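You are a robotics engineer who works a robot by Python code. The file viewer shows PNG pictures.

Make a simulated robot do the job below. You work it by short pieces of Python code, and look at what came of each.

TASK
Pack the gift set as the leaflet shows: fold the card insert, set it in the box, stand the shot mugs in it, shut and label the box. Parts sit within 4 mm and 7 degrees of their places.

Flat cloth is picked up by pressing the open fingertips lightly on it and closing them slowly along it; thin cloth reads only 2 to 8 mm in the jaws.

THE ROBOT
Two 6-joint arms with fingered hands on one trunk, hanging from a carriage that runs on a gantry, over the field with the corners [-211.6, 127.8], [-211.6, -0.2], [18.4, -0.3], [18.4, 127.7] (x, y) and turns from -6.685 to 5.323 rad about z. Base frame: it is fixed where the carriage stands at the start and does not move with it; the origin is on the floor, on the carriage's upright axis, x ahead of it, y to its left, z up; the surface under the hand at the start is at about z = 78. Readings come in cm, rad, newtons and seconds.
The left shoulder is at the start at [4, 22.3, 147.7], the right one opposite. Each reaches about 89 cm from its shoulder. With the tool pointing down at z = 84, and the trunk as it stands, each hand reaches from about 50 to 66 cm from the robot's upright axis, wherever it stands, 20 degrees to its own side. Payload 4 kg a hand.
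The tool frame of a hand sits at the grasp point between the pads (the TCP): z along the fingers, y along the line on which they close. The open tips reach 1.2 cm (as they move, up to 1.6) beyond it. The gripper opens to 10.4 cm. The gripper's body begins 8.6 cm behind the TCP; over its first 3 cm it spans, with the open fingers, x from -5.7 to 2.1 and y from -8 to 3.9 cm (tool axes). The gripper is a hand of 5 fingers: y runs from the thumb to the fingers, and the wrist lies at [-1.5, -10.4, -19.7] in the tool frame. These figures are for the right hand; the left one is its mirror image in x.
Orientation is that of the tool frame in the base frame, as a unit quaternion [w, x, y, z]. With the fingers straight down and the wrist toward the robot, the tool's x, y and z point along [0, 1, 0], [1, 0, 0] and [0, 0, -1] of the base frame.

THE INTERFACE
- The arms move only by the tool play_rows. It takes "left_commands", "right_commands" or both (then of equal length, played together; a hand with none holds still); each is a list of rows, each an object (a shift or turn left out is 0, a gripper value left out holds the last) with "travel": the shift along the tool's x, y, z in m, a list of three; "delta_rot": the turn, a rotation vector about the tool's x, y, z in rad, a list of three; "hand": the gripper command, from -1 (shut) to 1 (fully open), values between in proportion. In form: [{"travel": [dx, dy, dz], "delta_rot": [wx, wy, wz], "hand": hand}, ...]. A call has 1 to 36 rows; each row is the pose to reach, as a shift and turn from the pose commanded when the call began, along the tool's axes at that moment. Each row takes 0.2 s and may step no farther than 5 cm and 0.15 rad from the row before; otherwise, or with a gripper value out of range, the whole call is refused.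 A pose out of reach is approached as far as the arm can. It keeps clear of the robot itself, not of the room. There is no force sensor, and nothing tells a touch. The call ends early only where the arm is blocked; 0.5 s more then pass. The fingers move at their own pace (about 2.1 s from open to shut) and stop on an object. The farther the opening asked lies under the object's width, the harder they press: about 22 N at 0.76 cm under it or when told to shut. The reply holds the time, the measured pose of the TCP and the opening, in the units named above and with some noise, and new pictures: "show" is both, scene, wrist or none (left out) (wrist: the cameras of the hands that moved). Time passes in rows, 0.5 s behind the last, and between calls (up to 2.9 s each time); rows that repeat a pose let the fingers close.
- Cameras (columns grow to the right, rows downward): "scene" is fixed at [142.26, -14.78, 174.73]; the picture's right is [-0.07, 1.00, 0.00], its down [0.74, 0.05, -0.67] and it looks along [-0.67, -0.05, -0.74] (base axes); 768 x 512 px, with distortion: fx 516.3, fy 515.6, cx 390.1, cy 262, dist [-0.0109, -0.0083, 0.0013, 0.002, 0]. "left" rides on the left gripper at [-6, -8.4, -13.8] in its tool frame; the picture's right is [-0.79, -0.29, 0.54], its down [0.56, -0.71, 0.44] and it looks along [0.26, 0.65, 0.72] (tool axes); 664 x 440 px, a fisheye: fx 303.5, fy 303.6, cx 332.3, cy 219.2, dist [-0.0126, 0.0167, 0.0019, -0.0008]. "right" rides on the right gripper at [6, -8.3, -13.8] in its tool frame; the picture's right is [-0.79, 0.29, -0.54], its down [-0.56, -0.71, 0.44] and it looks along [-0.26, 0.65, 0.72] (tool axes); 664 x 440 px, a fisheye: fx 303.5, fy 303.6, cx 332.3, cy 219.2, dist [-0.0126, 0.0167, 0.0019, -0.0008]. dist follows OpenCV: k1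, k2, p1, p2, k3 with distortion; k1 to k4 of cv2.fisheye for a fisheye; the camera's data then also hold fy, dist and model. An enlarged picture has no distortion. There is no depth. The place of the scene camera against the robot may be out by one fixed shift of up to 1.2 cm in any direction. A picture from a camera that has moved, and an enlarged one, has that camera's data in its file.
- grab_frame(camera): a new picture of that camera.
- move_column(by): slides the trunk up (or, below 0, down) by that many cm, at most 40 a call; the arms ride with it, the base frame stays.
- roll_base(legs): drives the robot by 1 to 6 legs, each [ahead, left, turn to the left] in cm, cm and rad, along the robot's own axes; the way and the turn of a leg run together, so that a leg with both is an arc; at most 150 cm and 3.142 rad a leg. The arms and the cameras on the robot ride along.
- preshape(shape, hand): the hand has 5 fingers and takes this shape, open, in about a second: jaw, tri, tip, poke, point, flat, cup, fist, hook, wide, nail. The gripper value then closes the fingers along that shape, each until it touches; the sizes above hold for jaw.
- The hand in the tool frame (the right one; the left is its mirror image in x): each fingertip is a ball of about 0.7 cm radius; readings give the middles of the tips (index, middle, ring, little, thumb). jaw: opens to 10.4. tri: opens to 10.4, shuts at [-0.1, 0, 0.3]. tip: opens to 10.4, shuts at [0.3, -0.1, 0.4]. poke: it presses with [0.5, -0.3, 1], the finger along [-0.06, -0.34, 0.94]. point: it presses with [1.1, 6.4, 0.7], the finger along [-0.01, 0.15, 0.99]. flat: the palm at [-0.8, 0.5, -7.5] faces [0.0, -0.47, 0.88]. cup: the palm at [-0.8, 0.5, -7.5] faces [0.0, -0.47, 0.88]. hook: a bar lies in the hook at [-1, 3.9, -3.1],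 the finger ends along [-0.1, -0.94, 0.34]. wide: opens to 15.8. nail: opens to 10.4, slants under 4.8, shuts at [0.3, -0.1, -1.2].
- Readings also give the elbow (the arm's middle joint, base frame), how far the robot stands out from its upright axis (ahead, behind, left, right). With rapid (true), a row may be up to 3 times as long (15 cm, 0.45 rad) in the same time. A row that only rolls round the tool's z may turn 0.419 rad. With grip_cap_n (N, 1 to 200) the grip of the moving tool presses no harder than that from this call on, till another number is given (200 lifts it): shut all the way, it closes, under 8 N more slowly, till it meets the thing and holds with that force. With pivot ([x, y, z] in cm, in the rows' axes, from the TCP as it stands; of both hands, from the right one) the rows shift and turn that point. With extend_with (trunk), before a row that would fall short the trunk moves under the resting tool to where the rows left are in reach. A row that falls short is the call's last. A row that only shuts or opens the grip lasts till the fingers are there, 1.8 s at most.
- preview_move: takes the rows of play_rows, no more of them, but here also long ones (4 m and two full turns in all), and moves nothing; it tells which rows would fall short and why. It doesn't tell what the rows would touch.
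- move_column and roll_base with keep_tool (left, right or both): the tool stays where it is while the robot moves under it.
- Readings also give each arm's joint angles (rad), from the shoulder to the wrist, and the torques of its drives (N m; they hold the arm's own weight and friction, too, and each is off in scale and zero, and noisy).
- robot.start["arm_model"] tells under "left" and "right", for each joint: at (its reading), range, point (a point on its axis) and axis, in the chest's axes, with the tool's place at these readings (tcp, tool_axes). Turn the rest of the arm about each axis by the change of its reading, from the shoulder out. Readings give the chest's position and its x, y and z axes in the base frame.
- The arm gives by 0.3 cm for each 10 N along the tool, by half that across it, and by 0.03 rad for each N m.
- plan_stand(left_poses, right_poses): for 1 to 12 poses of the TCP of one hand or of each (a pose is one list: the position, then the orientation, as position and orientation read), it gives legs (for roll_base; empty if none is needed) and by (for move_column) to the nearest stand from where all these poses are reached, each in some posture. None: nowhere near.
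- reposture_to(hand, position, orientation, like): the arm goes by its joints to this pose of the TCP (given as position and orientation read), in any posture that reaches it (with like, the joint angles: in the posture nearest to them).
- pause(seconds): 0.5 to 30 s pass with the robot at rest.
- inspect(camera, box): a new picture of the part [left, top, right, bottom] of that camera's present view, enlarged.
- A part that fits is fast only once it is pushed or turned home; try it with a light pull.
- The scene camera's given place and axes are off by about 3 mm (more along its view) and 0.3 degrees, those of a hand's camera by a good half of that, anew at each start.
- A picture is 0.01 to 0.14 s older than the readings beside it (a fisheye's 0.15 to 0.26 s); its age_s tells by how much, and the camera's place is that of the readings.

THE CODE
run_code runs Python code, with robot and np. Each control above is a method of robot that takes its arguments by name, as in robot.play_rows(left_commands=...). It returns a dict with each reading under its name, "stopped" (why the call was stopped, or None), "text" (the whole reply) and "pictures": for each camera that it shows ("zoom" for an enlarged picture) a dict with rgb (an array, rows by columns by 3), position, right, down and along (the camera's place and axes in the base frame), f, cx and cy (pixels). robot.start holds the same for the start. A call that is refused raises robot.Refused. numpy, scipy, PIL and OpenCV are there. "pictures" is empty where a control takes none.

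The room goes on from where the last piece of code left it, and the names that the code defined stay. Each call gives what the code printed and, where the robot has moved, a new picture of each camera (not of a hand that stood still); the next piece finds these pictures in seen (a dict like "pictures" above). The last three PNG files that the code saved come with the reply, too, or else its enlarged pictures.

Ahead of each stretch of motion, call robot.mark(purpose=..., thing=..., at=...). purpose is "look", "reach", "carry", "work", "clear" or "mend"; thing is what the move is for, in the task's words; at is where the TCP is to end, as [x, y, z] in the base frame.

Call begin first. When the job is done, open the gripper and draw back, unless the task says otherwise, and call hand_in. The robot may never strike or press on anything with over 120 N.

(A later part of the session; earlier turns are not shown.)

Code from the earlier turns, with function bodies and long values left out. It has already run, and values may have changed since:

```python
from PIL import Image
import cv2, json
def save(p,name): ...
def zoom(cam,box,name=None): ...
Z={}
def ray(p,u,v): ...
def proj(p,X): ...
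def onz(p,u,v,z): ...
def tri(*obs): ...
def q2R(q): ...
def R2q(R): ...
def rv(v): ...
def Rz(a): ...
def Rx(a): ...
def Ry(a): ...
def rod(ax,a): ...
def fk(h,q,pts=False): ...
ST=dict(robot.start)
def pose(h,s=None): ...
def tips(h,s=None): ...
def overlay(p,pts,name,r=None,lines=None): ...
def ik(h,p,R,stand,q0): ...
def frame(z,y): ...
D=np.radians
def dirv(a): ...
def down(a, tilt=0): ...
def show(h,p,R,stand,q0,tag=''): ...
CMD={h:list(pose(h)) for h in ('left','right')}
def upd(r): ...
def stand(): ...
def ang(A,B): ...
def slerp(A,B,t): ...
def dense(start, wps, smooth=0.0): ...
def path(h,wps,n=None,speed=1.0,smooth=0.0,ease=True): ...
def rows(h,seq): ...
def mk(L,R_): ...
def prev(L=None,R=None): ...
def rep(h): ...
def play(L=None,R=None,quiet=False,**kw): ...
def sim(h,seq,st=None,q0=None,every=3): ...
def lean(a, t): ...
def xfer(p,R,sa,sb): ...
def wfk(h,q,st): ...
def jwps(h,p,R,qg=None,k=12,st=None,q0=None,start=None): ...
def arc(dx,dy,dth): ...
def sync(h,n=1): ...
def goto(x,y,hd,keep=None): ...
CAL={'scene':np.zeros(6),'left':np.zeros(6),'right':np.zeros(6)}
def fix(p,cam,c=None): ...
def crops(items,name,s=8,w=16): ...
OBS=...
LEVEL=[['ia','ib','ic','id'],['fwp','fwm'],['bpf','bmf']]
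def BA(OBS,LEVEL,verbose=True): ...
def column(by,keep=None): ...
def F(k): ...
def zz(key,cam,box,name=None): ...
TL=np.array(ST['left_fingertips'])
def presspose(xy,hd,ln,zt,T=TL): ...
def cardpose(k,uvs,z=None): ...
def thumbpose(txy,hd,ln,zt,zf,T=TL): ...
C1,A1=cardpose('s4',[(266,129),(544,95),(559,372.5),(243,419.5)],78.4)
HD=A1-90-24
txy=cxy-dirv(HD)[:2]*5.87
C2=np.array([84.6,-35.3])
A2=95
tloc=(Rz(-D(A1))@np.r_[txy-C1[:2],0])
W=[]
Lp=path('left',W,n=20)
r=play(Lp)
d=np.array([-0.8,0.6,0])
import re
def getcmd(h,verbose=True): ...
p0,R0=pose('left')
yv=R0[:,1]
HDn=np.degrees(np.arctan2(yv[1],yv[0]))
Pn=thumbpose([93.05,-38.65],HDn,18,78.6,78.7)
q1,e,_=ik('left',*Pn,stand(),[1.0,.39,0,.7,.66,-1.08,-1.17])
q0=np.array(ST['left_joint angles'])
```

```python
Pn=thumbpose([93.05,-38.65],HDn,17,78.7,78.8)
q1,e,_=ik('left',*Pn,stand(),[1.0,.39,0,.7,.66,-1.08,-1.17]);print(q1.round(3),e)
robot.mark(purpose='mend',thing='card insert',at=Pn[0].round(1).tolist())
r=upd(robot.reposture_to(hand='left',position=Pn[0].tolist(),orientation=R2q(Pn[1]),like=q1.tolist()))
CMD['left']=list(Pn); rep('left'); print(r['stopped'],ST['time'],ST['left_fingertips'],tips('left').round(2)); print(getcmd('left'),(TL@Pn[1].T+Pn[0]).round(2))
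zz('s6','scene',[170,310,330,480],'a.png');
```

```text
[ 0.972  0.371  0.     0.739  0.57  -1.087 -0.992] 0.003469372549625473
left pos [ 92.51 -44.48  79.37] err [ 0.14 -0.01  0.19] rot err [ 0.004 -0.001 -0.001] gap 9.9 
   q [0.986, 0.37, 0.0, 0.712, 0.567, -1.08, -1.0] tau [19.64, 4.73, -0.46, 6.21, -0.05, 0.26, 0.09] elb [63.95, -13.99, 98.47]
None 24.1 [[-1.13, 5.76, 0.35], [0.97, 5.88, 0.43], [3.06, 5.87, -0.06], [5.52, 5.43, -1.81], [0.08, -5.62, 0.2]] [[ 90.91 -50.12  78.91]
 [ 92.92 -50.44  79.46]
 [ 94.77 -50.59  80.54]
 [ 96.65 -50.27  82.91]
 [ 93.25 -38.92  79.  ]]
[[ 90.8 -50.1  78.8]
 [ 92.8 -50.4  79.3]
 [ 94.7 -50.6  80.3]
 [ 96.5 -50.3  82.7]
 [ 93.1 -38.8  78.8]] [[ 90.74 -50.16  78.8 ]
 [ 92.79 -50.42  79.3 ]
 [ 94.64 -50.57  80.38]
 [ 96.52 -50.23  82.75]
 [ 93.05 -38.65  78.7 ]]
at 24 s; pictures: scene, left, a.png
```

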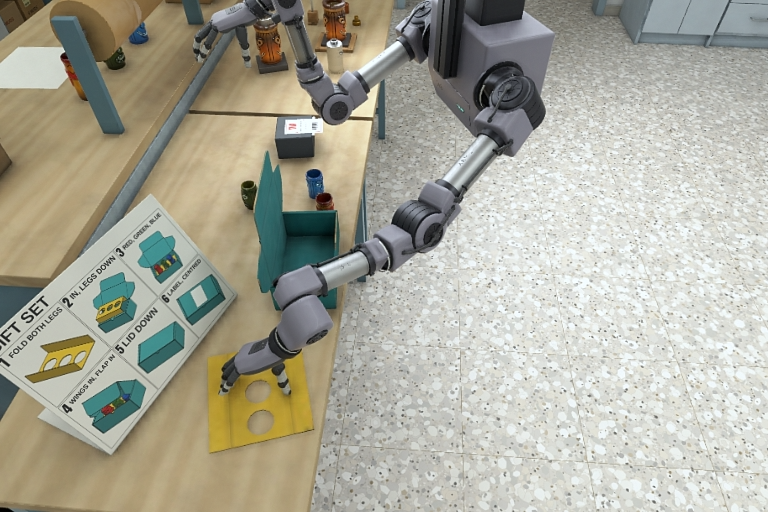

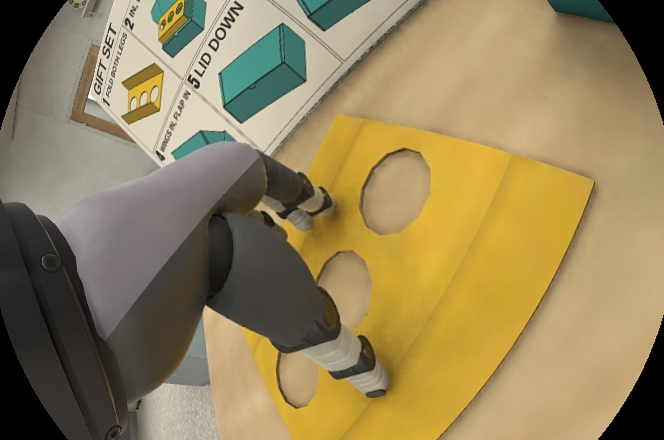

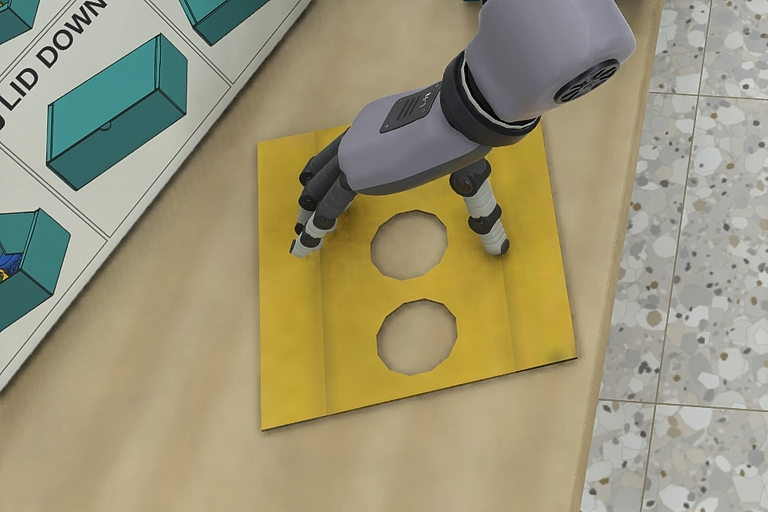

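```python
def go(L=None,R=None,purpose=None,thing=None,minq4=0.4,**kw):
    for h,s in(('left',L),('right',R)):
        if s:
            q=np.array(ST[h+'_joint angles'],float);st=stand()
            for i,(p,Rm,g) in enumerate(s):
                q,e,P=ik(h,p,Rm,st,q)
                if e>0.5 or q[3]<minq4: print('MODEL',h,i,'e',round(e,2),q.round(2)); return None
    pk={k:v for k,v in kw.items() if k in('rapid','pivot')}
    t=robot.preview_move(**mk(L,R))['text']
    if not t.startswith('every row is in reach'): print('PREVIEW',t); return None
    if purpose: robot.mark(purpose=purpose,thing=thing,at=np.round((L or R)[-1][0],1).tolist())
    r=play(L,R,**kw)
    for line in r['text'].split('\n'):
        if 'out of reach' in line or 'block' in line or 'short' in line: print('!!',line)
    return r
Pq=np.array([onz(F('s6'),u,v,78.4) for u,v in [(258,142),(577,357),(261,430)]]);print(Pq)
C1=(Pq[0]+Pq[1])/2; d=Pq[2]-Pq[0]; A1=np.degrees(np.arctan2(d[1],d[0]));print(C1,A1)
txy=np.array([93.05,-38.65])
tloc=(Rz(-D(A1))@np.r_[txy-C1[:2],0]);print(tloc)
W=[]
for s in np.linspace(0,1,9)[1:]:
    A=A1+(A2-A1)*s; Cc=C1[:2]*(1-s)+C2*s
    W.append(thumbpose(Cc+(Rz(D(A))@tloc)[:2],HDn+(A-A1),17*(1-s)**1.2,78.6,78.7))
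Lp=path('left',W,n=20)
sim('left',Lp)
for p,R,g in Lp[3::4]: print('cam',(p+R@[-6.3,-9,-14.6]).round(1))
r=go(Lp,purpose='carry',thing='card insert'); print(ST['left_fingertips'],tips('left').round(2))
zz('s6','scene',[220,300,380,430],'a.png');
```

```text
[[ 86.42759147 -57.24782511  78.4       ]
 [100.65240104 -31.75024398  78.4       ]
 [106.81646819 -50.65810773  78.4       ]]
[ 93.53999625 -44.49903455  78.4       ] 17.910915078520723
[1.33255078 5.71625838 0.        ]
   2 [ 91.4 -43.6  79.1] e0.0 [ 0.88  0.36  0.9   0.47 -1.12 -0.74] elb [ 62. -13.  95.] wr [ 87. -33.  98.]
   5 [ 90.  -42.3  79. ] e0.0 [ 0.78  0.33  1.05  0.32 -1.16 -0.42] elb [ 61. -12.  93.] wr [ 85. -32.  98.]
   8 [ 88.6 -41.   79. ] e0.0 [ 0.72  0.31  1.17  0.18 -1.21 -0.14] elb [ 60. -11.  91.] wr [ 82. -32.  98.]
   11 [ 87.3 -39.7  79. ] e0.0 [ 0.66  0.29  1.25  0.05 -1.28  0.13] elb [ 59. -10.  89.] wr [ 80. -32.  99.]
   14 [ 86.  -38.3  79. ] e0.0 [ 0.61  0.26  1.33 -0.07 -1.35  0.37] elb [ 57. -10.  88.] wr [ 78. -31.  99.]
   17 [ 84.8 -36.9  79. ] e0.0 [ 0.57  0.23  1.39 -0.2  -1.42  0.6 ] elb [56. -9. 87.] wr [ 75. -31.  98.]
   19 [ 84.3 -36.4  79. ] e0.0 [ 0.56  0.21  1.4  -0.24 -1.45  0.68] elb [55. -9. 87.] wr [ 75. -31.  98.]
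left rows 20 worst 0.02 jump 0.12
cam [ 80.3 -34.9  91.4]
cam [ 77.4 -36.4  92.1]
cam [ 75.4 -37.7  92.7]
cam [ 74.1 -38.7  93.1]
cam [ 73.4 -39.3  93.4]
left pos [ 84.49 -36.55  79.41] err [ 0.15 -0.18  0.42] rot err [ 0.     0.002 -0.005] gap 9.2 
   q [0.569, 0.216, 0.0, 1.398, -0.237, -1.457, 0.679] tau [14.01, 2.99, -0.41, 4.84, -0.6, 0.05, -0.03] elb [55.68, -9.22, 86.79]
[[-1.09, 5.88, 0.3], [0.97, 5.88, 0.43], [3.06, 5.87, -0.06], [5.52, 5.43, -1.81], [-0.01, -5.47, 0.15]] [[ 89.68 -39.53  79.24]
 [ 90.37 -37.59  79.11]
 [ 91.04 -35.61  79.6 ]
 [ 91.41 -33.13  81.33]
 [ 79.33 -34.75  79.14]]
at 29 s; pictures: scene, left, a.png
```

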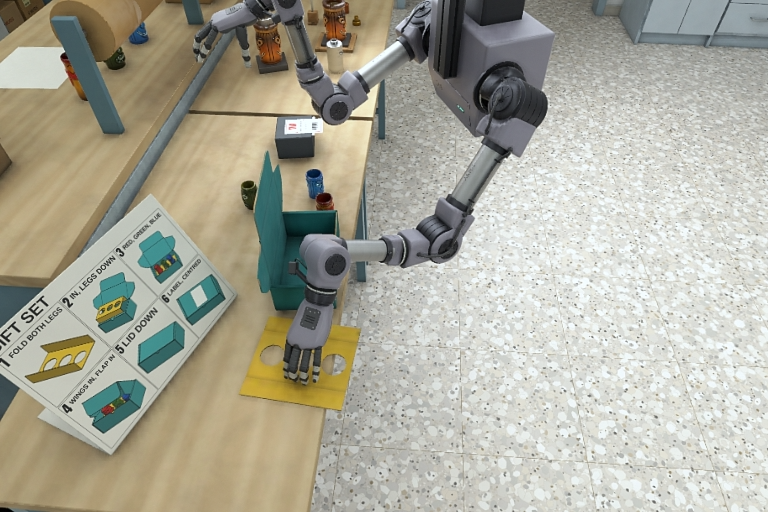

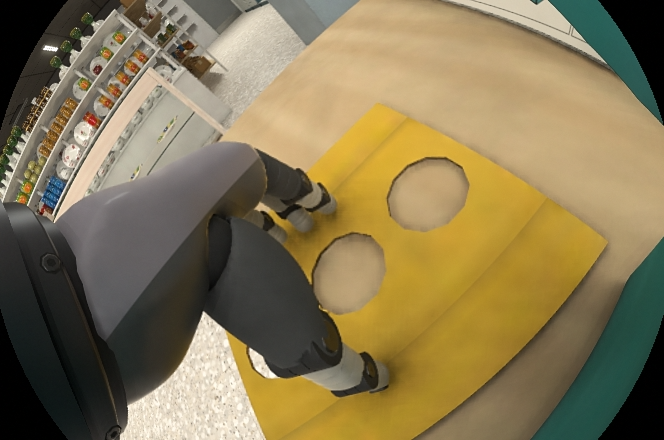

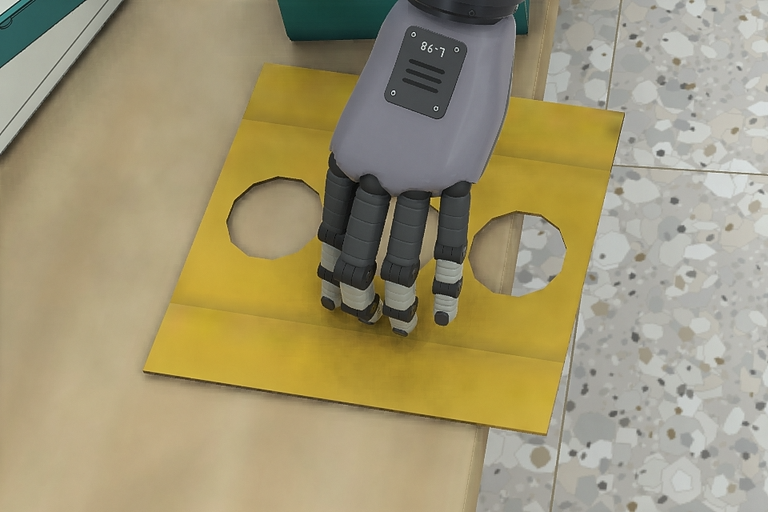

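```python
zz('l6a','left',[350,80,420,150]);zz('l6b','left',[570,205,640,275]);
C3,A3=cardpose('s6',[(264,64),(143,371),(547,433),(624,112)],78.35);print(C3,A3)
crops([('s6',264,64),('s6',143,371),('s6',547,433),('s6',624,112)],'a.png')
Image.fromarray(np.hstack([Z['l6a']['rgb'],Z['l6b']['rgb']])).save('b.png')
print([onz(F('s6'),u,v,78.15).round(2) for u,v in [(518,215),(508,295),(476,430),(465,511)]])
```

```text
[[ 74.7  -46.52  78.35]
 [ 94.45 -48.31  78.35]
 [ 96.33 -26.99  78.35]
 [ 76.5  -25.24  78.35]]
[ 85.49508328 -36.76840148  78.35      ] 85.06994111383372
[array([ 83.6 , -30.34,  78.15]), array([ 88.56, -30.16,  78.15]), array([ 96.34, -30.64,  78.15]), array([100.63, -30.51,  78.15])]
at 31 s; pictures: a.png, b.png
```

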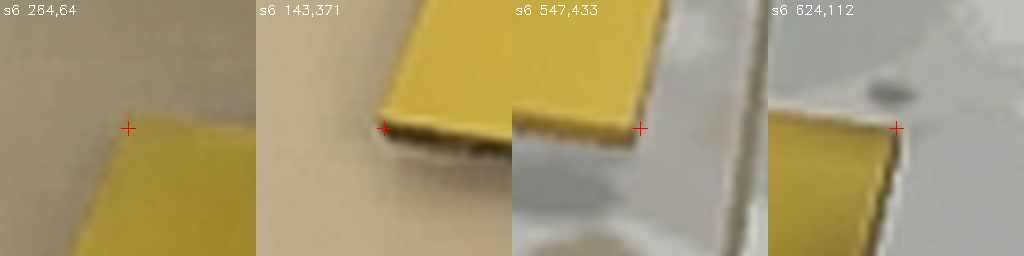

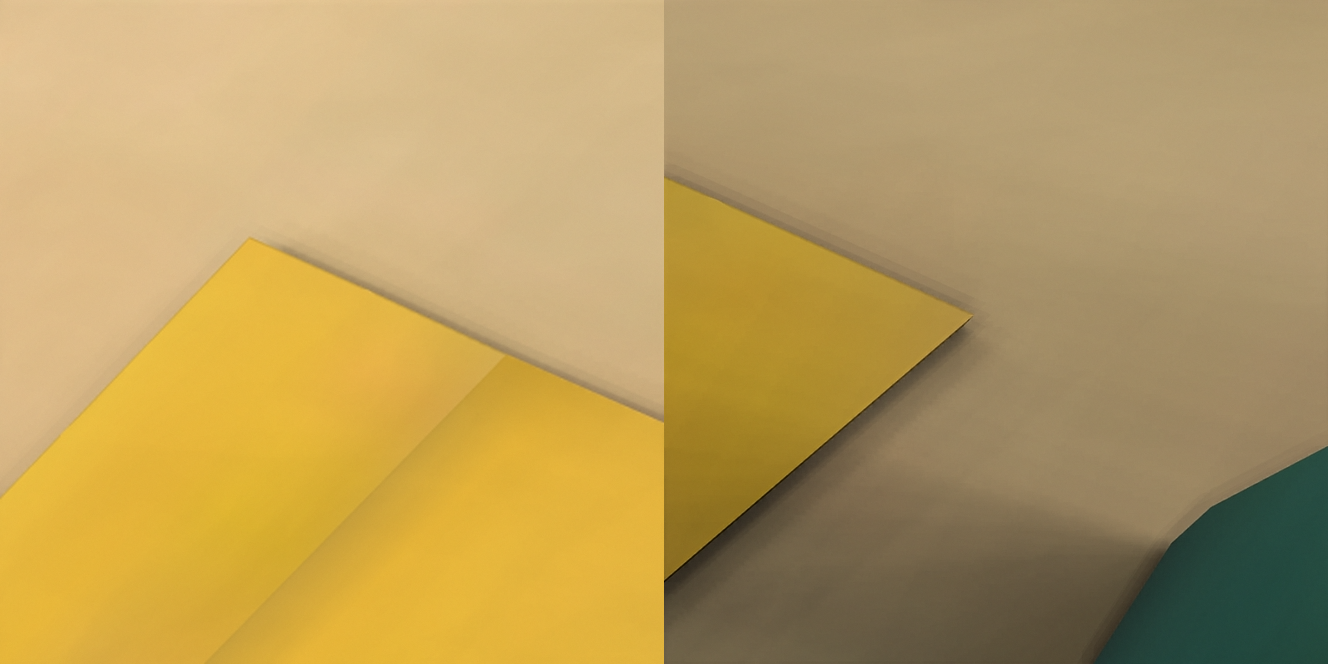

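```python
OBS['ja']=[('s6',142.3,370),('l6a',249,238)];OBS['jb']=[('s6',263.3,62.3),('l6b',309,315)]
LEVEL[0]+=['ja','jb']
c,PT=BA(OBS,LEVEL);CAL.update(c)
C3,A3=cardpose('s6',[(263.3,62.3),(142.3,370),(546.3,433.3),(623.8,112.3)],PT['ja'][2]);print(C3,A3)
p0,R0=CMD['left']; dA=D(96-A3); Ct=np.array([84.7,-35.1,0]); Cs=np.r_[C3[:2],0]
Lp=path('left',[(Rz(dA)@(p0-Cs)+Ct+[0,0,0.1],Rz(dA)@R0)],n=5)
print('cam',(Lp[-1][0]+Lp[-1][1]@[-6.3,-9,-14.6]).round(1))
r=go(Lp,purpose='carry',thing='card insert'); print(ST['left_fingertips'],tips('left').round(2))
zz('s7','scene',[220,300,380,430],'a.png');
```

```text
scene [ 0.1757  0.3367  0.1457 -0.0007  0.0018 -0.0036]
left [-5.020e-02 -9.620e-02  1.827e-01 -6.000e-04 -1.000e-04 -5.000e-04]
right [ 0.1008  0.1232 -0.1562 -0.0045  0.0017 -0.0017]
ia [ 83.98 -56.86  78.38] [0.08 0.1  0.18]
ib [ 80.1  -37.32  78.38] [0.07 0.08 0.18]
ic [101.07 -33.17  78.38] [0.11 0.09 0.18]
id [104.96 -52.65  78.38] [0.12 0.11 0.19]
fwp [ 70.87 -31.88  86.35] [0.08 0.08 0.17]
fwm [ 46.93 -34.48  86.35] [0.11 0.09 0.17]
bpf [ 71.24 -31.7   86.48] [0.08 0.08 0.17]
bmf [ 46.52 -34.36  86.48] [0.11 0.1  0.17]
bmb [ 48.32 -48.07  86.76] [0.76 0.31 0.73]
red [ 41.07 -38.69  85.34] [0.11 0.1  0.18]
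blue [ 31.18 -43.09  85.17] [0.12 0.11 0.21]
ja [ 94.31 -48.62  78.38] [0.11 0.09 0.18]
jb [ 74.51 -46.77  78.38] [0.07 0.08 0.19]
{} 7.600058378834985
[[ 74.53 -46.79  78.38]
 [ 94.33 -48.59  78.38]
 [ 96.31 -27.25  78.38]
 [ 76.5  -25.46  78.38]]
[ 85.41791508 -37.02235462  78.37677317] 84.7030591715269
cam [ 73.4 -39.6  93.5]
left pos [ 83.68 -34.72  79.29] err [ 0.17 -0.05  0.2 ] rot err [-0.004  0.004  0.004] gap 9.33 
   q [0.555, 0.188, 0.0, 1.415, -0.353, -1.548, 0.852] tau [13.39, 2.71, -0.37, 4.13, -0.57, -0.18, -0.14] elb [54.67, -9.33, 86.63]
[[-1.09, 5.88, 0.3], [0.97, 5.88, 0.43], [3.06, 5.87, -0.06], [5.52, 5.43, -1.81], [-0.09, -5.37, 0.22]] [[ 89.37 -36.57  79.11]
 [ 89.64 -34.53  78.97]
 [ 89.9  -32.46  79.45]
 [ 89.75 -29.95  81.18]
 [ 78.35 -34.11  78.96]]
at 35 s; pictures: scene, left, a.png
```

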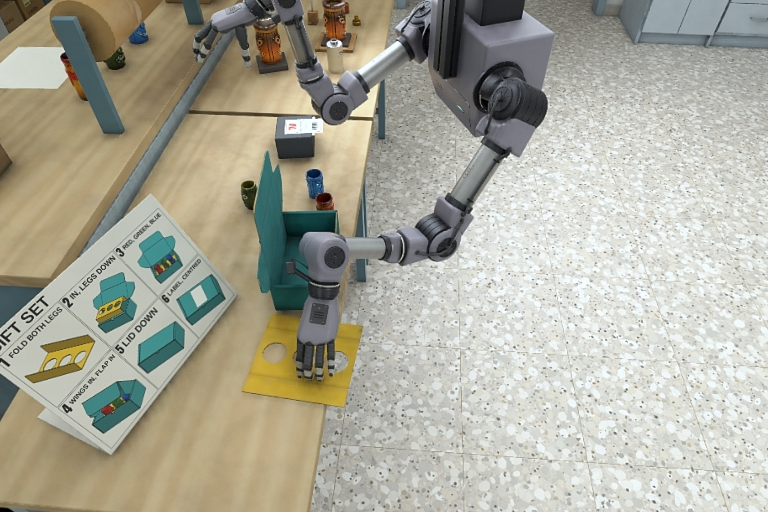

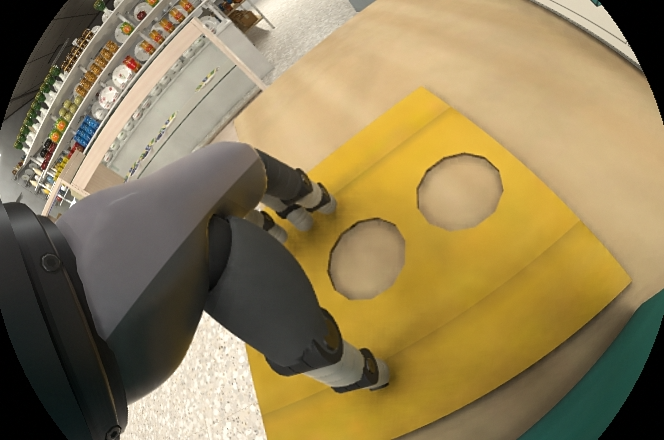

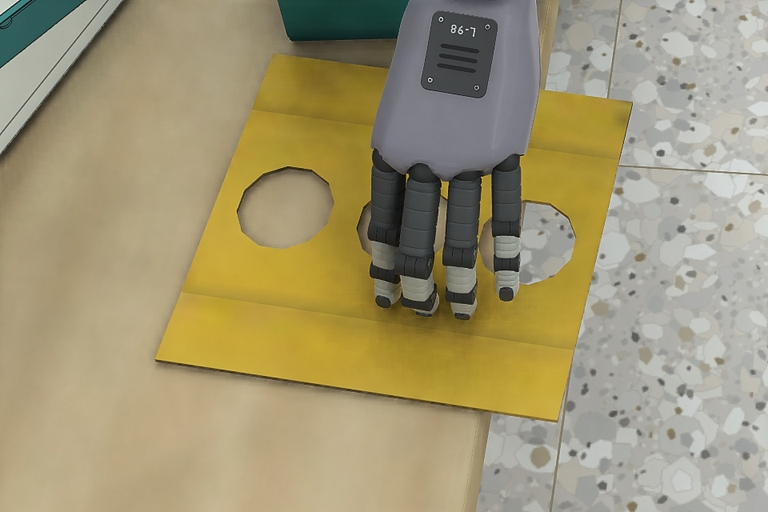

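```python
ZC=78.3
C3,A3=cardpose('s7',[(272.5,53.5),(154.5,358.5),(556.5,420),(632.5,102)],78.38);print(C3,A3)
def cp(lon,lat,z): return np.r_[(C3+dirv(A3)*lon+dirv(A3-90)*lat)[:2],z]
RP=frame(dirv(A3+180),dirv(A3-90)); RPin=frame(dirv(A3+180),[0,0,-1])
qq=[0.6,-0.1,0,0.9,1.5,-0.5,-0.2]
for hd,cz in [(-20,113.7),(-23,113.7),(-26,113.7),(-23,111)]:
    st=(18.2,0,D(hd),cz);print(hd,cz)
    show('left',cp(8.5,0,75.5),RP,st,qq,'push low')
    show('left',cp(9.5,0,80),RP,st,qq,'push hi')
    show('left',cp(9.2,-3,78.2),RPin,st,[0.8,-0.1,0,0.9,.7,-1.2,1.9],'pinch')
    for a,t in[(-10,0),(-10,10),(-25,0)]:
        show('right',cp(3.42,0,79.3),down(a,t),st,[0.8,0,0,1,0,-1,0],'hold %d %d'%(a,t))
p0,R0=CMD['left']
Lp=path('left',[(p0+[0,0.3,3],R0),(cp(7,0,85),slerp(R0,RP,0.3)),(cp(13,0,83),slerp(R0,RP,0.65)),(cp(15,0,76),RP)],smooth=1.0)
sim('left',Lp)
```

```text
[[ 73.86 -46.4   78.38]
 [ 93.64 -48.13  78.38]
 [ 95.56 -26.83  78.38]
 [ 75.76 -25.03  78.38]]
[ 84.70592187 -36.59843213  78.38      ] 84.90090631085594
-20 113.7
push low left err 1.03 q [ 0.88 -0.09  0.3   2.07 -0.66 -0.68] elb [55.  7. 94.] wr [76. -7. 75.]
push hi left err 0.00 q [ 0.64 -0.15  0.9   1.48 -0.57 -0.03] elb [49.  7. 88.] wr [77. -7. 79.]
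pinch left err 0.00 q [ 0.86 -0.19  0.78  0.74 -1.31  1.88] elb [53.  4. 94.] wr [83. -7. 89.]
hold -10 0 right err 0.01 q [ 0.95 -0.29  0.76 -0.19 -1.08  0.04] elb [ 45. -23.  97.] wr [ 74. -33.  99.]
hold -10 10 right err 0.00 q [ 0.8  -0.3   0.98 -0.22 -0.97 -0.  ] elb [ 42. -21.  93.] wr [ 71. -32.  97.]
hold -25 0 right err 0.00 q [ 0.95 -0.33  0.7  -0.42 -1.07  0.39] elb [ 45. -22.  97.] wr [ 75. -30.  99.]
-23 113.7
push low left err 0.01 q [ 0.75 -0.06  0.55  1.92 -0.61 -0.48] elb [53.  7. 91.] wr [77. -8. 74.]
push hi left err 0.01 q [ 0.59 -0.11  1.01  1.44 -0.56  0.05] elb [49.  7. 87.] wr [77. -7. 79.]
pinch left err 0.01 q [ 0.8  -0.14  0.91  0.76 -1.34  1.93] elb [53.  4. 92.] wr [83. -7. 89.]
hold -10 0 right err 0.00 q [ 1.01 -0.33  0.62 -0.21 -1.01  0.05] elb [ 44. -23.  99.] wr [ 74. -33.  99.]
hold -10 10 right err 0.01 q [ 0.84 -0.35  0.88 -0.23 -0.93 -0.  ] elb [ 42. -21.  94.] wr [ 71. -32.  97.]
hold -25 0 right err 0.00 q [ 1.02 -0.37  0.56 -0.44 -1.    0.41] elb [ 45. -22.  99.] wr [ 75. -30.  99.]
-26 113.7
push low left err 0.00 q [ 0.64 -0.03  0.76  1.81 -0.56 -0.31] elb [52.  7. 88.] wr [77. -8. 74.]
push hi left err 0.00 q [ 0.54 -0.06  1.09  1.41 -0.54  0.12] elb [49.  8. 86.] wr [77. -7. 79.]
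pinch left err 0.01 q [ 0.74 -0.09  1.02  0.78 -1.37  1.98] elb [53.  4. 90.] wr [83. -7. 89.]
hold -10 0 right err 0.02 q [ 1.1  -0.37  0.43 -0.21 -0.92  0.07] elb [ 44. -24. 102.] wr [ 74. -33.  99.]
hold -10 10 right err 1.12 q [ 0.89 -0.38  0.78 -0.25 -0.88  0.  ] elb [ 42. -22.  96.] wr [ 71. -33.  97.]
hold -25 0 right err 2.35 q [ 1.11 -0.38  0.37 -0.45 -0.91  0.47] elb [ 45. -23. 102.] wr [ 75. -32.  99.]
-23 111
push low left err 0.00 q [ 0.64 -0.1   0.86  1.6  -0.55 -0.13] elb [50.  7. 85.] wr [77. -8. 74.]
push hi left err 0.00 q [ 0.56 -0.13  1.13  1.27 -0.57  0.23] elb [48.  7. 84.] wr [77. -7. 79.]
pinch left err 0.01 q [ 0.79 -0.15  1.    0.74 -1.41  1.99] elb [53.  4. 89.] wr [83. -7. 89.]
hold -10 0 right err 0.00 q [ 1.02 -0.34  0.69 -0.2  -1.09  0.04] elb [ 45. -23.  97.] wr [ 74. -33.  99.]
hold -10 10 right err 0.01 q [ 0.86 -0.36  0.94 -0.23 -1.   -0.01] elb [ 42. -21.  92.] wr [ 71. -32.  97.]
hold -25 0 right err 0.00 q [ 1.02 -0.38  0.63 -0.42 -1.08  0.38] elb [ 45. -22.  97.] wr [ 75. -30.  99.]
   2 [ 84.1 -32.9  83. ] e0.0 [ 0.49  0.29  1.63 -0.18 -1.61  0.91] elb [57. -6. 86.] wr [ 74. -27. 102.]
   5 [ 85.3 -29.3  84.7] e0.0 [ 0.19  0.64  1.9   0.23 -1.35  1.32] elb [62.  8. 87.] wr [ 76. -17. 101.]
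   8 [ 85.7 -25.5  83.6] e0.0 [-0.3   1.03  1.93  0.17 -0.67  2.04] elb [65. 21. 96.] wr [77. -9. 95.]
   10 [ 85.9 -23.5  82.1] e0.7 [-0.47  1.08  1.69 -0.63 -0.25  2.98] elb [65. 23. 98.] wr [77. -4. 90.]
   11 [ 85.9 -23.   80.7] e25.5 [-0.51  1.26  1.5  -1.58 -0.24  2.98] elb [ 68.  23. 103.] wr [79. -2. 88.]
   12 [ 86.  -22.6  79.2] e33.2 [-0.48  1.24  1.44 -1.9  -0.32  2.98] elb [ 68.  22. 102.] wr [80. -1. 86.]
   13 [ 86.  -22.1  77.7] e37.7 [-0.44  1.18  1.38 -2.1  -0.41  2.98] elb [ 67.  23. 100.] wr [81. -0. 84.]
   14 [ 86.  -21.8  76.5] e40.2 [-0.41  1.12  1.33 -2.22 -0.48  2.98] elb [66. 22. 99.] wr [81.  1. 81.]
   15 [ 86.  -21.7  76. ] e41.2 [-0.39  1.09  1.31 -2.27 -0.52  2.98] elb [66. 22. 98.] wr [81.  1. 80.]
left rows 16 worst 41.19 jump 0.95
at 35 s; pictures: none, as the robot has not moved
```

```python
Pm=(cp(9,0,84.5),slerp(R0,RP,0.4))
Lp=path('left',[(p0+[0,0.3,3],R0),Pm],smooth=1.0)
q=sim('left',Lp)
for hd in (-55,-45,-35,-23):
    q=show('left',*Pm,(18.2,0,D(hd),113.7),q,str(hd))
old=CMD['left'];CMD['left']=list(Pm)
Lp2=path('left',[(cp(14,0,82),slerp(R0,RP,0.75)),(cp(15,0,76),RP)],smooth=1.0);CMD['left']=old
sim('left',Lp2,(18.2,0,D(-23),111.7),q,every=1)
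```

```text
2 [ 84.  -32.8  82.7] e0.0 [ 0.48  0.29  1.64 -0.18 -1.6   0.91] elb [57. -6. 86.] wr [ 74. -27. 102.]
   5 [ 85.1 -29.   84. ] e0.0 [ 0.16  0.64  1.91  0.23 -1.33  1.33] elb [62.  8. 87.] wr [ 76. -17. 100.]
   7 [ 85.5 -27.6  84.5] e0.0 [ 0.01  0.81  1.96  0.31 -1.12  1.55] elb [64. 14. 90.] wr [ 76. -14.  99.]
left rows 8 worst 0.02 jump 0.17
-55 left err 0.00 q [ 0.32  0.39  1.82  0.19 -1.26  1.13] elb [57.  6. 84.] wr [ 76. -14.  99.]
-45 left err 0.00 q [ 0.5   0.08  1.64  0.06 -1.25  0.89] elb [52.  1. 85.] wr [ 76. -14.  99.]
-35 left err 0.00 q [ 0.62 -0.16  1.44 -0.04 -1.18  0.74] elb [49. -1. 88.] wr [ 76. -14.  99.]
-23 left err 0.00 q [ 0.75 -0.38  1.16 -0.11 -1.06  0.64] elb [48. -2. 92.] wr [ 76. -14.  99.]
   0 [ 85.5 -27.3  84.3] e0.0 [ 0.75 -0.37  1.22 -0.07 -1.1   0.64] elb [48. -2. 90.] wr [ 76. -13.  99.]
   1 [ 85.6 -26.5  83.9] e0.0 [ 0.7  -0.34  1.27  0.03 -1.07  0.64] elb [48. -1. 89.] wr [ 77. -11.  97.]
   2 [ 85.7 -25.4  83.4] e0.0 [ 0.65 -0.29  1.33  0.17 -1.02  0.64] elb [47.  1. 87.] wr [77. -8. 95.]
   3 [ 85.8 -24.4  82.9] e0.0 [ 0.6  -0.24  1.36  0.32 -0.96  0.64] elb [47.  3. 86.] wr [77. -6. 92.]
   4 [ 85.9 -23.4  82.3] e0.0 [ 0.56 -0.19  1.38  0.48 -0.89  0.62] elb [47.  5. 85.] wr [77. -4. 90.]
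   5 [ 86.  -22.7  81.2] e0.0 [ 0.53 -0.14  1.37  0.65 -0.81  0.58] elb [47.  7. 84.] wr [77. -3. 87.]
   6 [ 86.  -22.3  79.6] e0.0 [ 0.5  -0.1   1.31  0.87 -0.71  0.48] elb [47.  8. 83.] wr [77. -2. 83.]
   7 [ 86.  -22.   77.9] e0.0 [ 0.5  -0.06  1.22  1.15 -0.64  0.31] elb [47. 10. 83.] wr [77. -1. 79.]
   8 [ 86.  -21.8  76.6] e0.0 [ 0.51 -0.02  1.12  1.41 -0.61  0.12] elb [48. 11. 83.] wr [77. -1. 76.]
   9 [ 86.  -21.7  76. ] e0.0 [ 0.53 -0.    1.05  1.55 -0.61  0.02] elb [49. 11. 83.] wr [77. -1. 75.]
left rows 10 worst 0.01 jump 0.28
at 35 s; pictures: none, as the robot has not moved
```

```python
Pm=(cp(11.5,0,84.5),slerp(R0,RP,0.45))
Lp=path('left',[(p0+[0,0.3,3],R0),Pm],smooth=1.0)
q=sim('left',Lp)
for hd in (-55,-45,-35,-23):
    q=show('left',*Pm,(18.2,0,D(hd),113.7),q,str(hd))
r=go(Lp,purpose='clear',thing='card insert')
if r:
    robot.mark(purpose='reach',thing='card insert',at=cp(15,0,76).round(1).tolist())
    r=goto(18.2,0,-23,keep='left'); print(r['text'][:200])
    zz('s8','scene',[220,300,380,430],'a.png');
```

```text
2 [ 83.9 -32.6  82.6] e0.0 [ 0.48  0.29  1.63 -0.18 -1.6   0.91] elb [57. -6. 86.] wr [ 74. -27. 102.]
   5 [ 85.  -28.2  83.7] e0.0 [ 0.15  0.65  1.92  0.23 -1.35  1.33] elb [62.  9. 87.] wr [ 75. -17. 100.]
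   8 [ 85.7 -25.1  84.5] e0.0 [-0.23  1.05  1.99  0.3  -0.87  1.88] elb [66. 20. 96.] wr [ 77. -10.  98.]
left rows 9 worst 0.02 jump 0.21
-55 left err 0.00 q [ 0.2   0.52  1.89  0.29 -1.15  1.25] elb [58. 12. 85.] wr [ 77. -10.  98.]
-45 left err 0.00 q [ 0.42  0.17  1.72  0.18 -1.21  0.94] elb [53.  5. 84.] wr [ 77. -10.  98.]
-35 left err 0.00 q [ 0.56 -0.08  1.54  0.09 -1.18  0.76] elb [50.  2. 86.] wr [ 77. -10.  98.]
-23 left err 0.00 q [ 0.69 -0.32  1.27  0.01 -1.08  0.62] elb [48. -0. 90.] wr [ 77. -10.  98.]
left pos [ 85.63 -25.24  84.54] err [-0.1  -0.1   0.04] rot err [-0.001  0.001  0.001] gap 9.79 
   q [-0.225, 1.042, 0.0, 1.984, 0.302, -0.876, 1.866] tau [7.76, 14.16, -0.46, 3.3, -1.22, 0.49, -0.14] elb [66.0, 19.71, 96.06]
stand [ 1.8180e+01  6.0000e-02 -4.0600e-01  1.1361e+02] None
left pos [ 85.5  -25.64  84.5 ] err [-0.23 -0.5   0.  ] rot err [ 0.004  0.003 -0.005] gap 9.79 
   q [0.693, -0.325, 0.0, 1.267, 0.007, -1.079, 0.618] tau [19.77, -4.39, -0.42, 6.62, -0.56, 0.79, -0.09] elb [47.51, -0.04, 90.14]
right pos [ 63.71 -45.72 113.01] err [0.03 0.03 0.05] rot err [ 0.001  0.    -0.001] gap 10.38 
   q [1.023, -0.119, 0.0, 1.929, -0.129, -1.957, -0.044] tau [18.45, -0.19, 0.1, 3.62, -0.01, 0.97, 0.13] elb [42.86, -30.4, 98.46]
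time: 45.5
left_position: [85.5, -25.64, 84.5]
left_orientation: [0.236, 0.703, 0.622, -0.251]
left_finger_gap: 9.79
left_shape: jaw
left_fingertips: [[-1.09, 5.88, 0.3], [0.97, 5.98, 0.4], [3.06, 5.8
at 46 s; pictures: scene, right, left, a.png
```

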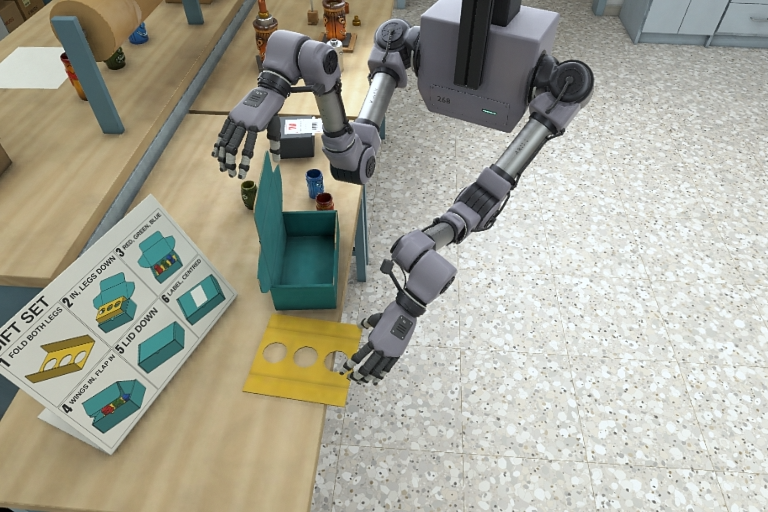

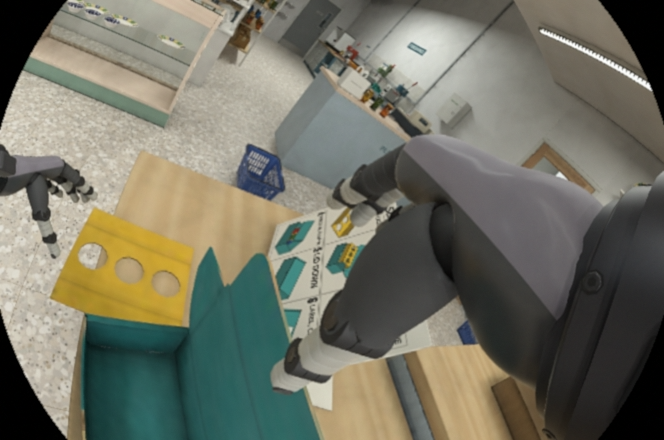

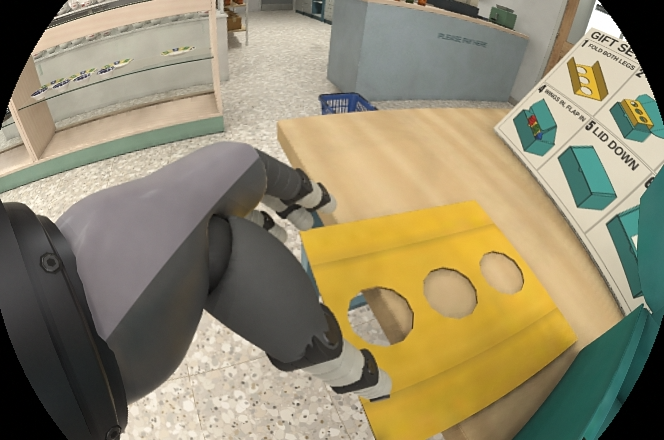

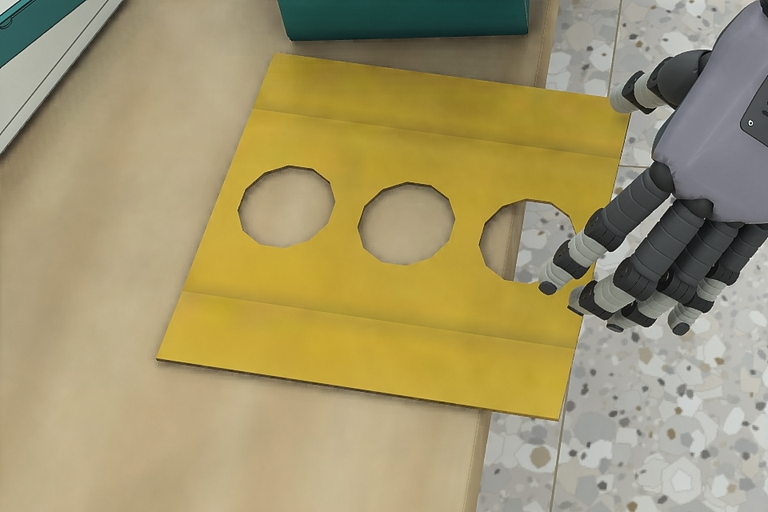

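```python
zz('r4ins','right',[30,190,230,350]);zz('r4box','right',[60,230,330,440]);zz('l4ins','left',[290,180,600,440])
sync('left');sync('right')
r=upd(robot.preshape(shape='wide',hand='left'));print(ST['left_fingertips'],ST['left_finger_gap'])
r=upd(robot.preshape(shape='poke',hand='right'));print(ST['right_fingertips'],ST['right_finger_gap'])
zz('t1','scene',[200,70,320,200],'a.png');zz('t2','scene',[320,280,440,410],'b.png');
Image.fromarray(np.hstack([Z['r4ins']['rgb'],Z['r4box']['rgb']])).save('c.png')
```

```text
[[-1.43, 8.31, -1.48], [0.97, 8.31, -1.34], [3.35, 8.16, -1.64], [5.94, 7.51, -3.53], [-0.13, -8.48, -1.45]] 15.45
[[0.61, 0.62, 0.5], [-0.95, -0.28, -4.51], [-2.7, -0.65, -5.32], [-4.17, -1.02, -5.65], [0.99, 0.05, -3.82]] 0.0
at 51 s; pictures: scene, right, left, a.png, b.png, c.png
```

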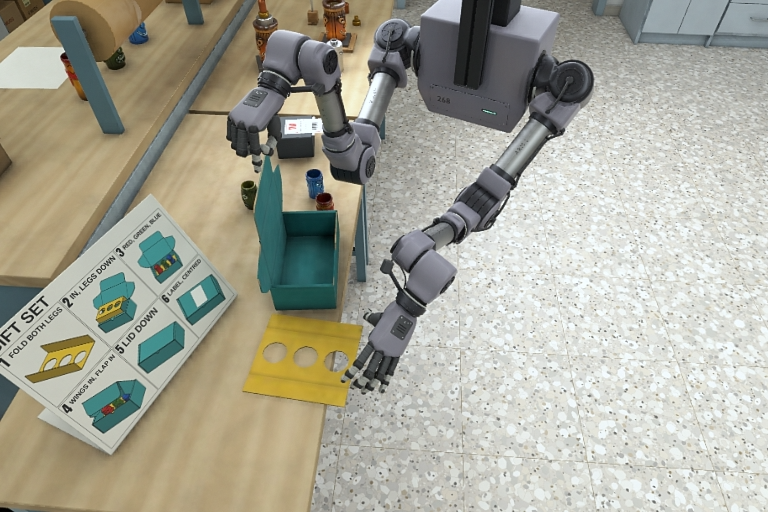

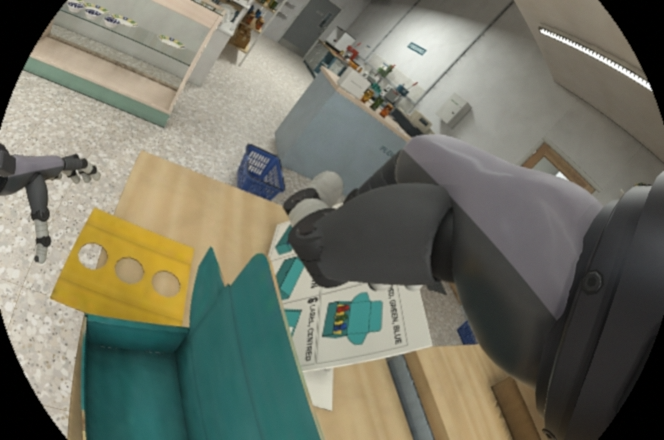

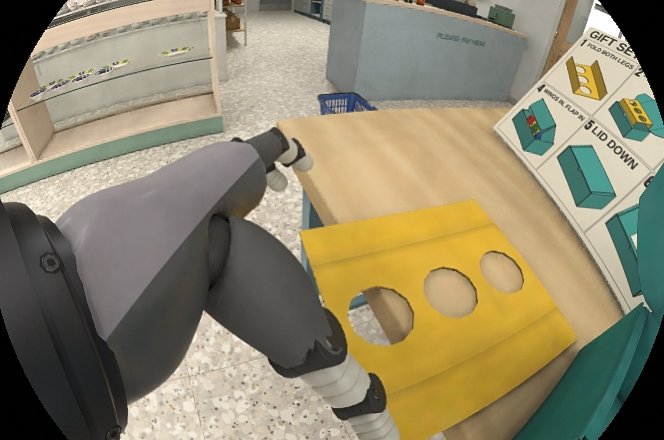

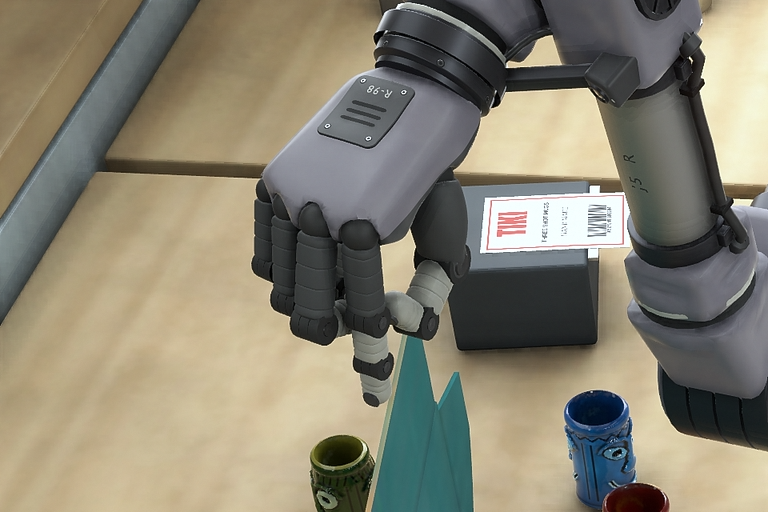

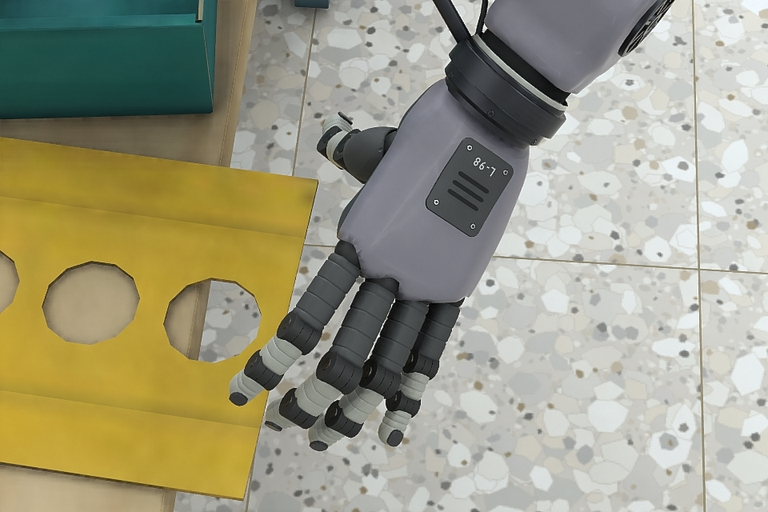

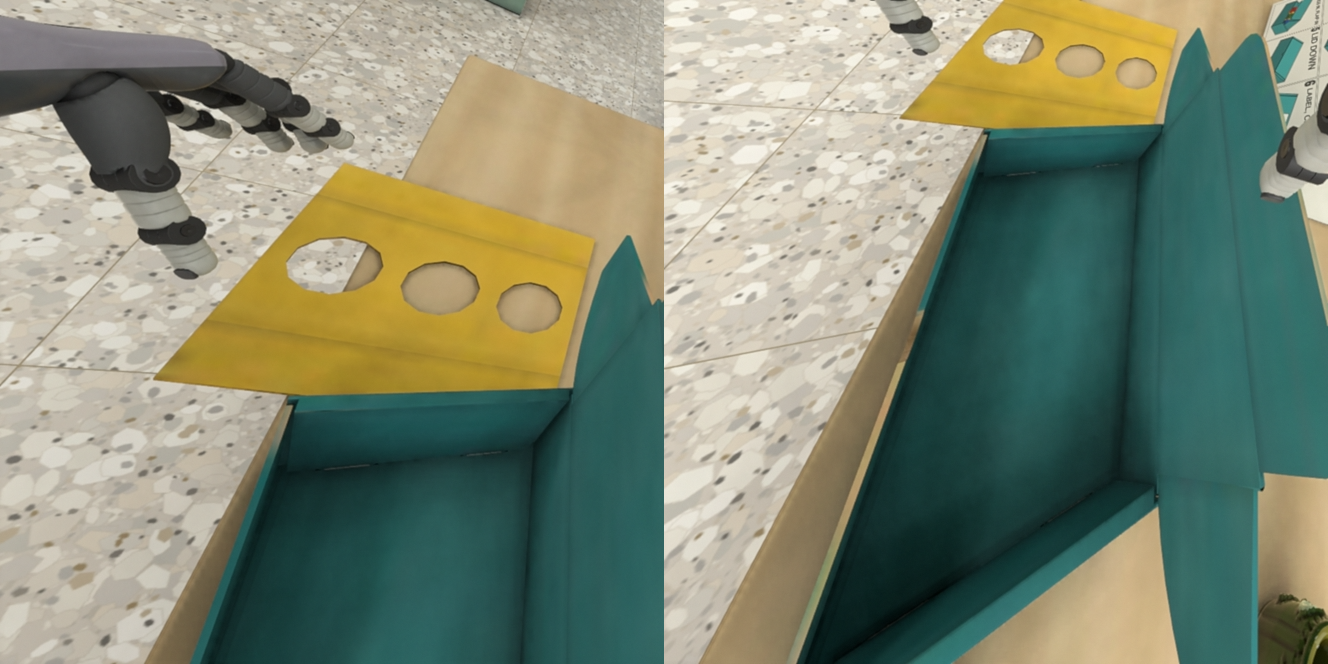

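```python
C3,A3=cardpose('s8',[(273.5,53.5),(155.8,357.8),(558.2,418.5),(634,101)],78.38);print(C3,A3)
hc=[onz(F('s8'),u,v,78.38) for u,v in[(286.5,206.5),(406.5,224),(528,241)]];print(np.round(hc,2),np.linalg.norm(hc[0]-hc[1]))
print(np.linalg.norm(onz(F('s8'),358.5,226,78.38)-onz(F('s8'),455,221,78.38)))
RP0=frame(dirv(A3+180),dirv(A3-90)); RP=RP0@Rz(D(-4.4))
TW=np.array(ST['left_fingertips']); print((TW@RP.T).round(2))
EP=np.array([0.57,0.45,1.2])
RH=down(-6,4)
ph=cp(3.42,0,ZC)-RH@EP
R0=CMD['right'][1]
Rp=path('right',[([72,-40,112],slerp(R0,RH,0.3)),([82,-34.5,101],slerp(R0,RH,0.7)),(ph+[0,0,10],RH),(ph+[0,0,4.5],RH)],smooth=1.0,n=15)
Lp=path('left',[(cp(14.5,0,82.5),slerp(CMD['left'][1],RP,0.6)),(cp(13,0,77.8),RP)],smooth=1.0,n=12)
sim('right',Rp,every=1);sim('left',Lp);prev(Lp,Rp);
```

```text
[[ 73.86 -46.34  78.38]
 [ 93.6  -48.07  78.38]
 [ 95.47 -26.76  78.38]
 [ 75.68 -24.96  78.38]]
[ 84.65299135 -36.53106776  78.38      ] 85.05841386872642
[[ 84.08 -43.3   78.38]
 [ 84.7  -36.52  78.38]
 [ 85.28 -29.74  78.38]] 6.815184876358392
5.253037863121927
[[ 8.76  1.01  0.77]
 [ 8.63  0.9  -1.64]
 [ 8.38  1.24 -4.06]
 [ 7.67  3.33 -6.57]
 [-8.4   2.16  0.56]]
   0 [ 64.6 -45.1 112.9] e0.0 [ 1.03 -0.14  1.9  -0.15 -1.95 -0.05] elb [ 43. -30.  99.] wr [ 49. -40. 128.]
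   1 [ 66.6 -43.7 112.7] e0.0 [ 1.05 -0.19  1.83 -0.18 -1.91 -0.06] elb [ 44. -28.  99.] wr [ 51. -39. 128.]
   2 [ 69.3 -41.9 112.3] e0.0 [ 1.07 -0.25  1.73 -0.21 -1.87 -0.07] elb [ 45. -26. 100.] wr [ 54. -38. 128.]
   3 [ 71.8 -40.2 111.4] e0.0 [ 1.09 -0.29  1.64 -0.23 -1.82 -0.06] elb [ 45. -25. 101.] wr [ 57. -37. 128.]
   4 [ 74.  -38.9 109.7] e0.0 [ 1.08 -0.32  1.56 -0.24 -1.76 -0.06] elb [ 45. -24. 101.] wr [ 59. -36. 126.]
   5 [ 76.1 -37.7 107.5] e0.0 [ 1.07 -0.34  1.48 -0.24 -1.69 -0.06] elb [ 45. -23. 101.] wr [ 62. -35. 124.]
   6 [ 78.2 -36.6 105.2] e0.0 [ 1.06 -0.36  1.39 -0.23 -1.62 -0.05] elb [ 45. -23. 101.] wr [ 64. -34. 123.]
   7 [ 80.2 -35.5 102.8] e0.0 [ 1.06 -0.37  1.29 -0.23 -1.55 -0.04] elb [ 45. -22. 101.] wr [ 67. -34. 121.]
   8 [ 81.8 -34.7 100.2] e0.0 [ 1.06 -0.37  1.2  -0.21 -1.48 -0.04] elb [ 45. -22. 100.] wr [ 69. -33. 118.]
   9 [ 82.8 -34.2  97.2] e0.0 [ 1.04 -0.37  1.13 -0.19 -1.42 -0.05] elb [ 45. -22. 100.] wr [ 70. -33. 115.]
   10 [ 83.4 -34.   94. ] e0.0 [ 1.02 -0.36  1.07 -0.17 -1.36 -0.06] elb [ 45. -22.  99.] wr [ 71. -34. 113.]
   11 [ 84.  -33.8  90.8] e0.0 [ 1.01 -0.35  1.   -0.15 -1.3  -0.07] elb [ 44. -23.  99.] wr [ 72. -34. 110.]
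   12 [ 84.3 -33.7  87.6] e0.0 [ 0.99 -0.34  0.93 -0.14 -1.23 -0.08] elb [ 44. -23.  98.] wr [ 72. -34. 106.]
   13 [ 84.4 -33.6  85.1] e0.0 [ 0.97 -0.34  0.9  -0.14 -1.17 -0.08] elb [ 44. -23.  98.] wr [ 72. -34. 104.]
   14 [ 84.4 -33.6  84. ] e0.0 [ 0.95 -0.34  0.89 -0.14 -1.15 -0.09] elb [ 43. -23.  97.] wr [ 72. -34. 103.]
right rows 15 worst 0.01 jump 0.10
   2 [ 85.6 -24.4  83.8] e0.0 [ 0.62 -0.26  1.34  0.21 -1.01  0.64] elb [47.  2. 88.] wr [77. -7. 95.]
   5 [ 85.8 -22.7  82.8] e0.0 [ 0.54 -0.16  1.37  0.53 -0.88  0.64] elb [47.  6. 86.] wr [77. -3. 90.]
   8 [ 85.8 -22.8  80.2] e0.0 [ 0.5  -0.09  1.26  0.93 -0.68  0.5 ] elb [47.  8. 85.] wr [77. -2. 83.]
   11 [ 85.8 -23.6  77.8] e0.0 [ 0.54 -0.05  1.06  1.41 -0.59  0.17] elb [48.  9. 86.] wr [77. -3. 77.]
left rows 12 worst 0.01 jump 0.20
every row is in reach
left fingertips at the last pose, as now bent (base frame): [[94.6, -22.6, 78.6], [94.5, -22.7, 76.1], [94.3, -22.3, 73.8], [93.5, -20.2, 71.2], [77.5, -21.4, 78.4]]
right fingertips at the last pose, as now bent (base frame): [[85.1, -33.0, 83.5], [83.7, -34.5, 88.4], [83.0, -36.1, 89.2], [82.6, -37.6, 89.4], [84.2, -32.6, 87.7]]
at 51 s; pictures: scene
```

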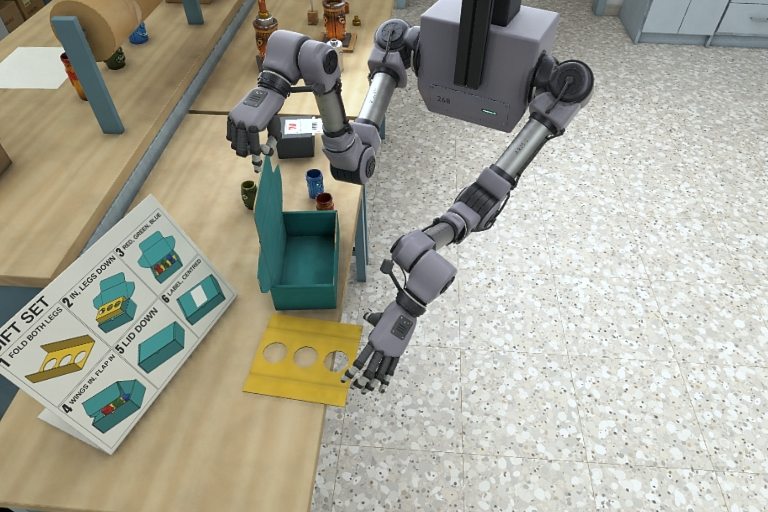

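```python
Rp=path('right',[([72,-40,112],slerp(R0,RH,0.3)),([82,-34.5,101],slerp(R0,RH,0.7)),(ph+[0,0,10],RH),(ph+[0,0,2],RH)],smooth=1.0,n=15)
Lp=path('left',[(cp(14.5,0,82.5),slerp(CMD['left'][1],RP,0.6)),(cp(13,0,77.8),RP),(cp(12,0,76.2),RP)],smooth=1.0,n=14)
r=go(Lp,Rp,purpose='reach',thing='card insert')
print(tips('left').round(2),tips('right').round(2))
zz('s9','scene',[240,290,400,430],'a.png');
```

```text
left pos [ 85.8  -24.58  76.13] err [ 0.11 -0.   -0.07] rot err [ 0.002 -0.002 -0.003] gap 15.76 
   q [0.579, -0.049, 0.0, 0.932, 1.539, -0.578, 0.021] tau [18.69, -1.3, -0.32, 7.6, 0.53, -0.19, -0.12] elb [49.45, 9.17, 86.58]
right pos [ 84.33 -33.65  81.34] err [-0.03 -0.02 -0.13] rot err [-0.001  0.     0.001] gap 0.0 
   q [0.932, -0.333, 0.0, 0.838, -0.143, -1.079, -0.087] tau [21.42, -4.38, 0.06, 8.18, -0.81, 0.64, 0.07] elb [43.33, -22.6, 96.86]
[[ 94.57 -23.6   76.92]
 [ 94.43 -23.7   74.51]
 [ 94.19 -23.36  72.08]
 [ 93.49 -21.26  69.57]
 [ 77.54 -22.39  76.9 ]] [[ 84.43 -33.13  80.97]
 [ 83.49 -34.57  85.99]
 [ 82.98 -36.11  86.83]
 [ 82.49 -37.67  87.41]
 [ 83.83 -32.97  85.43]]
at 54 s; pictures: scene, right, left, a.png
```

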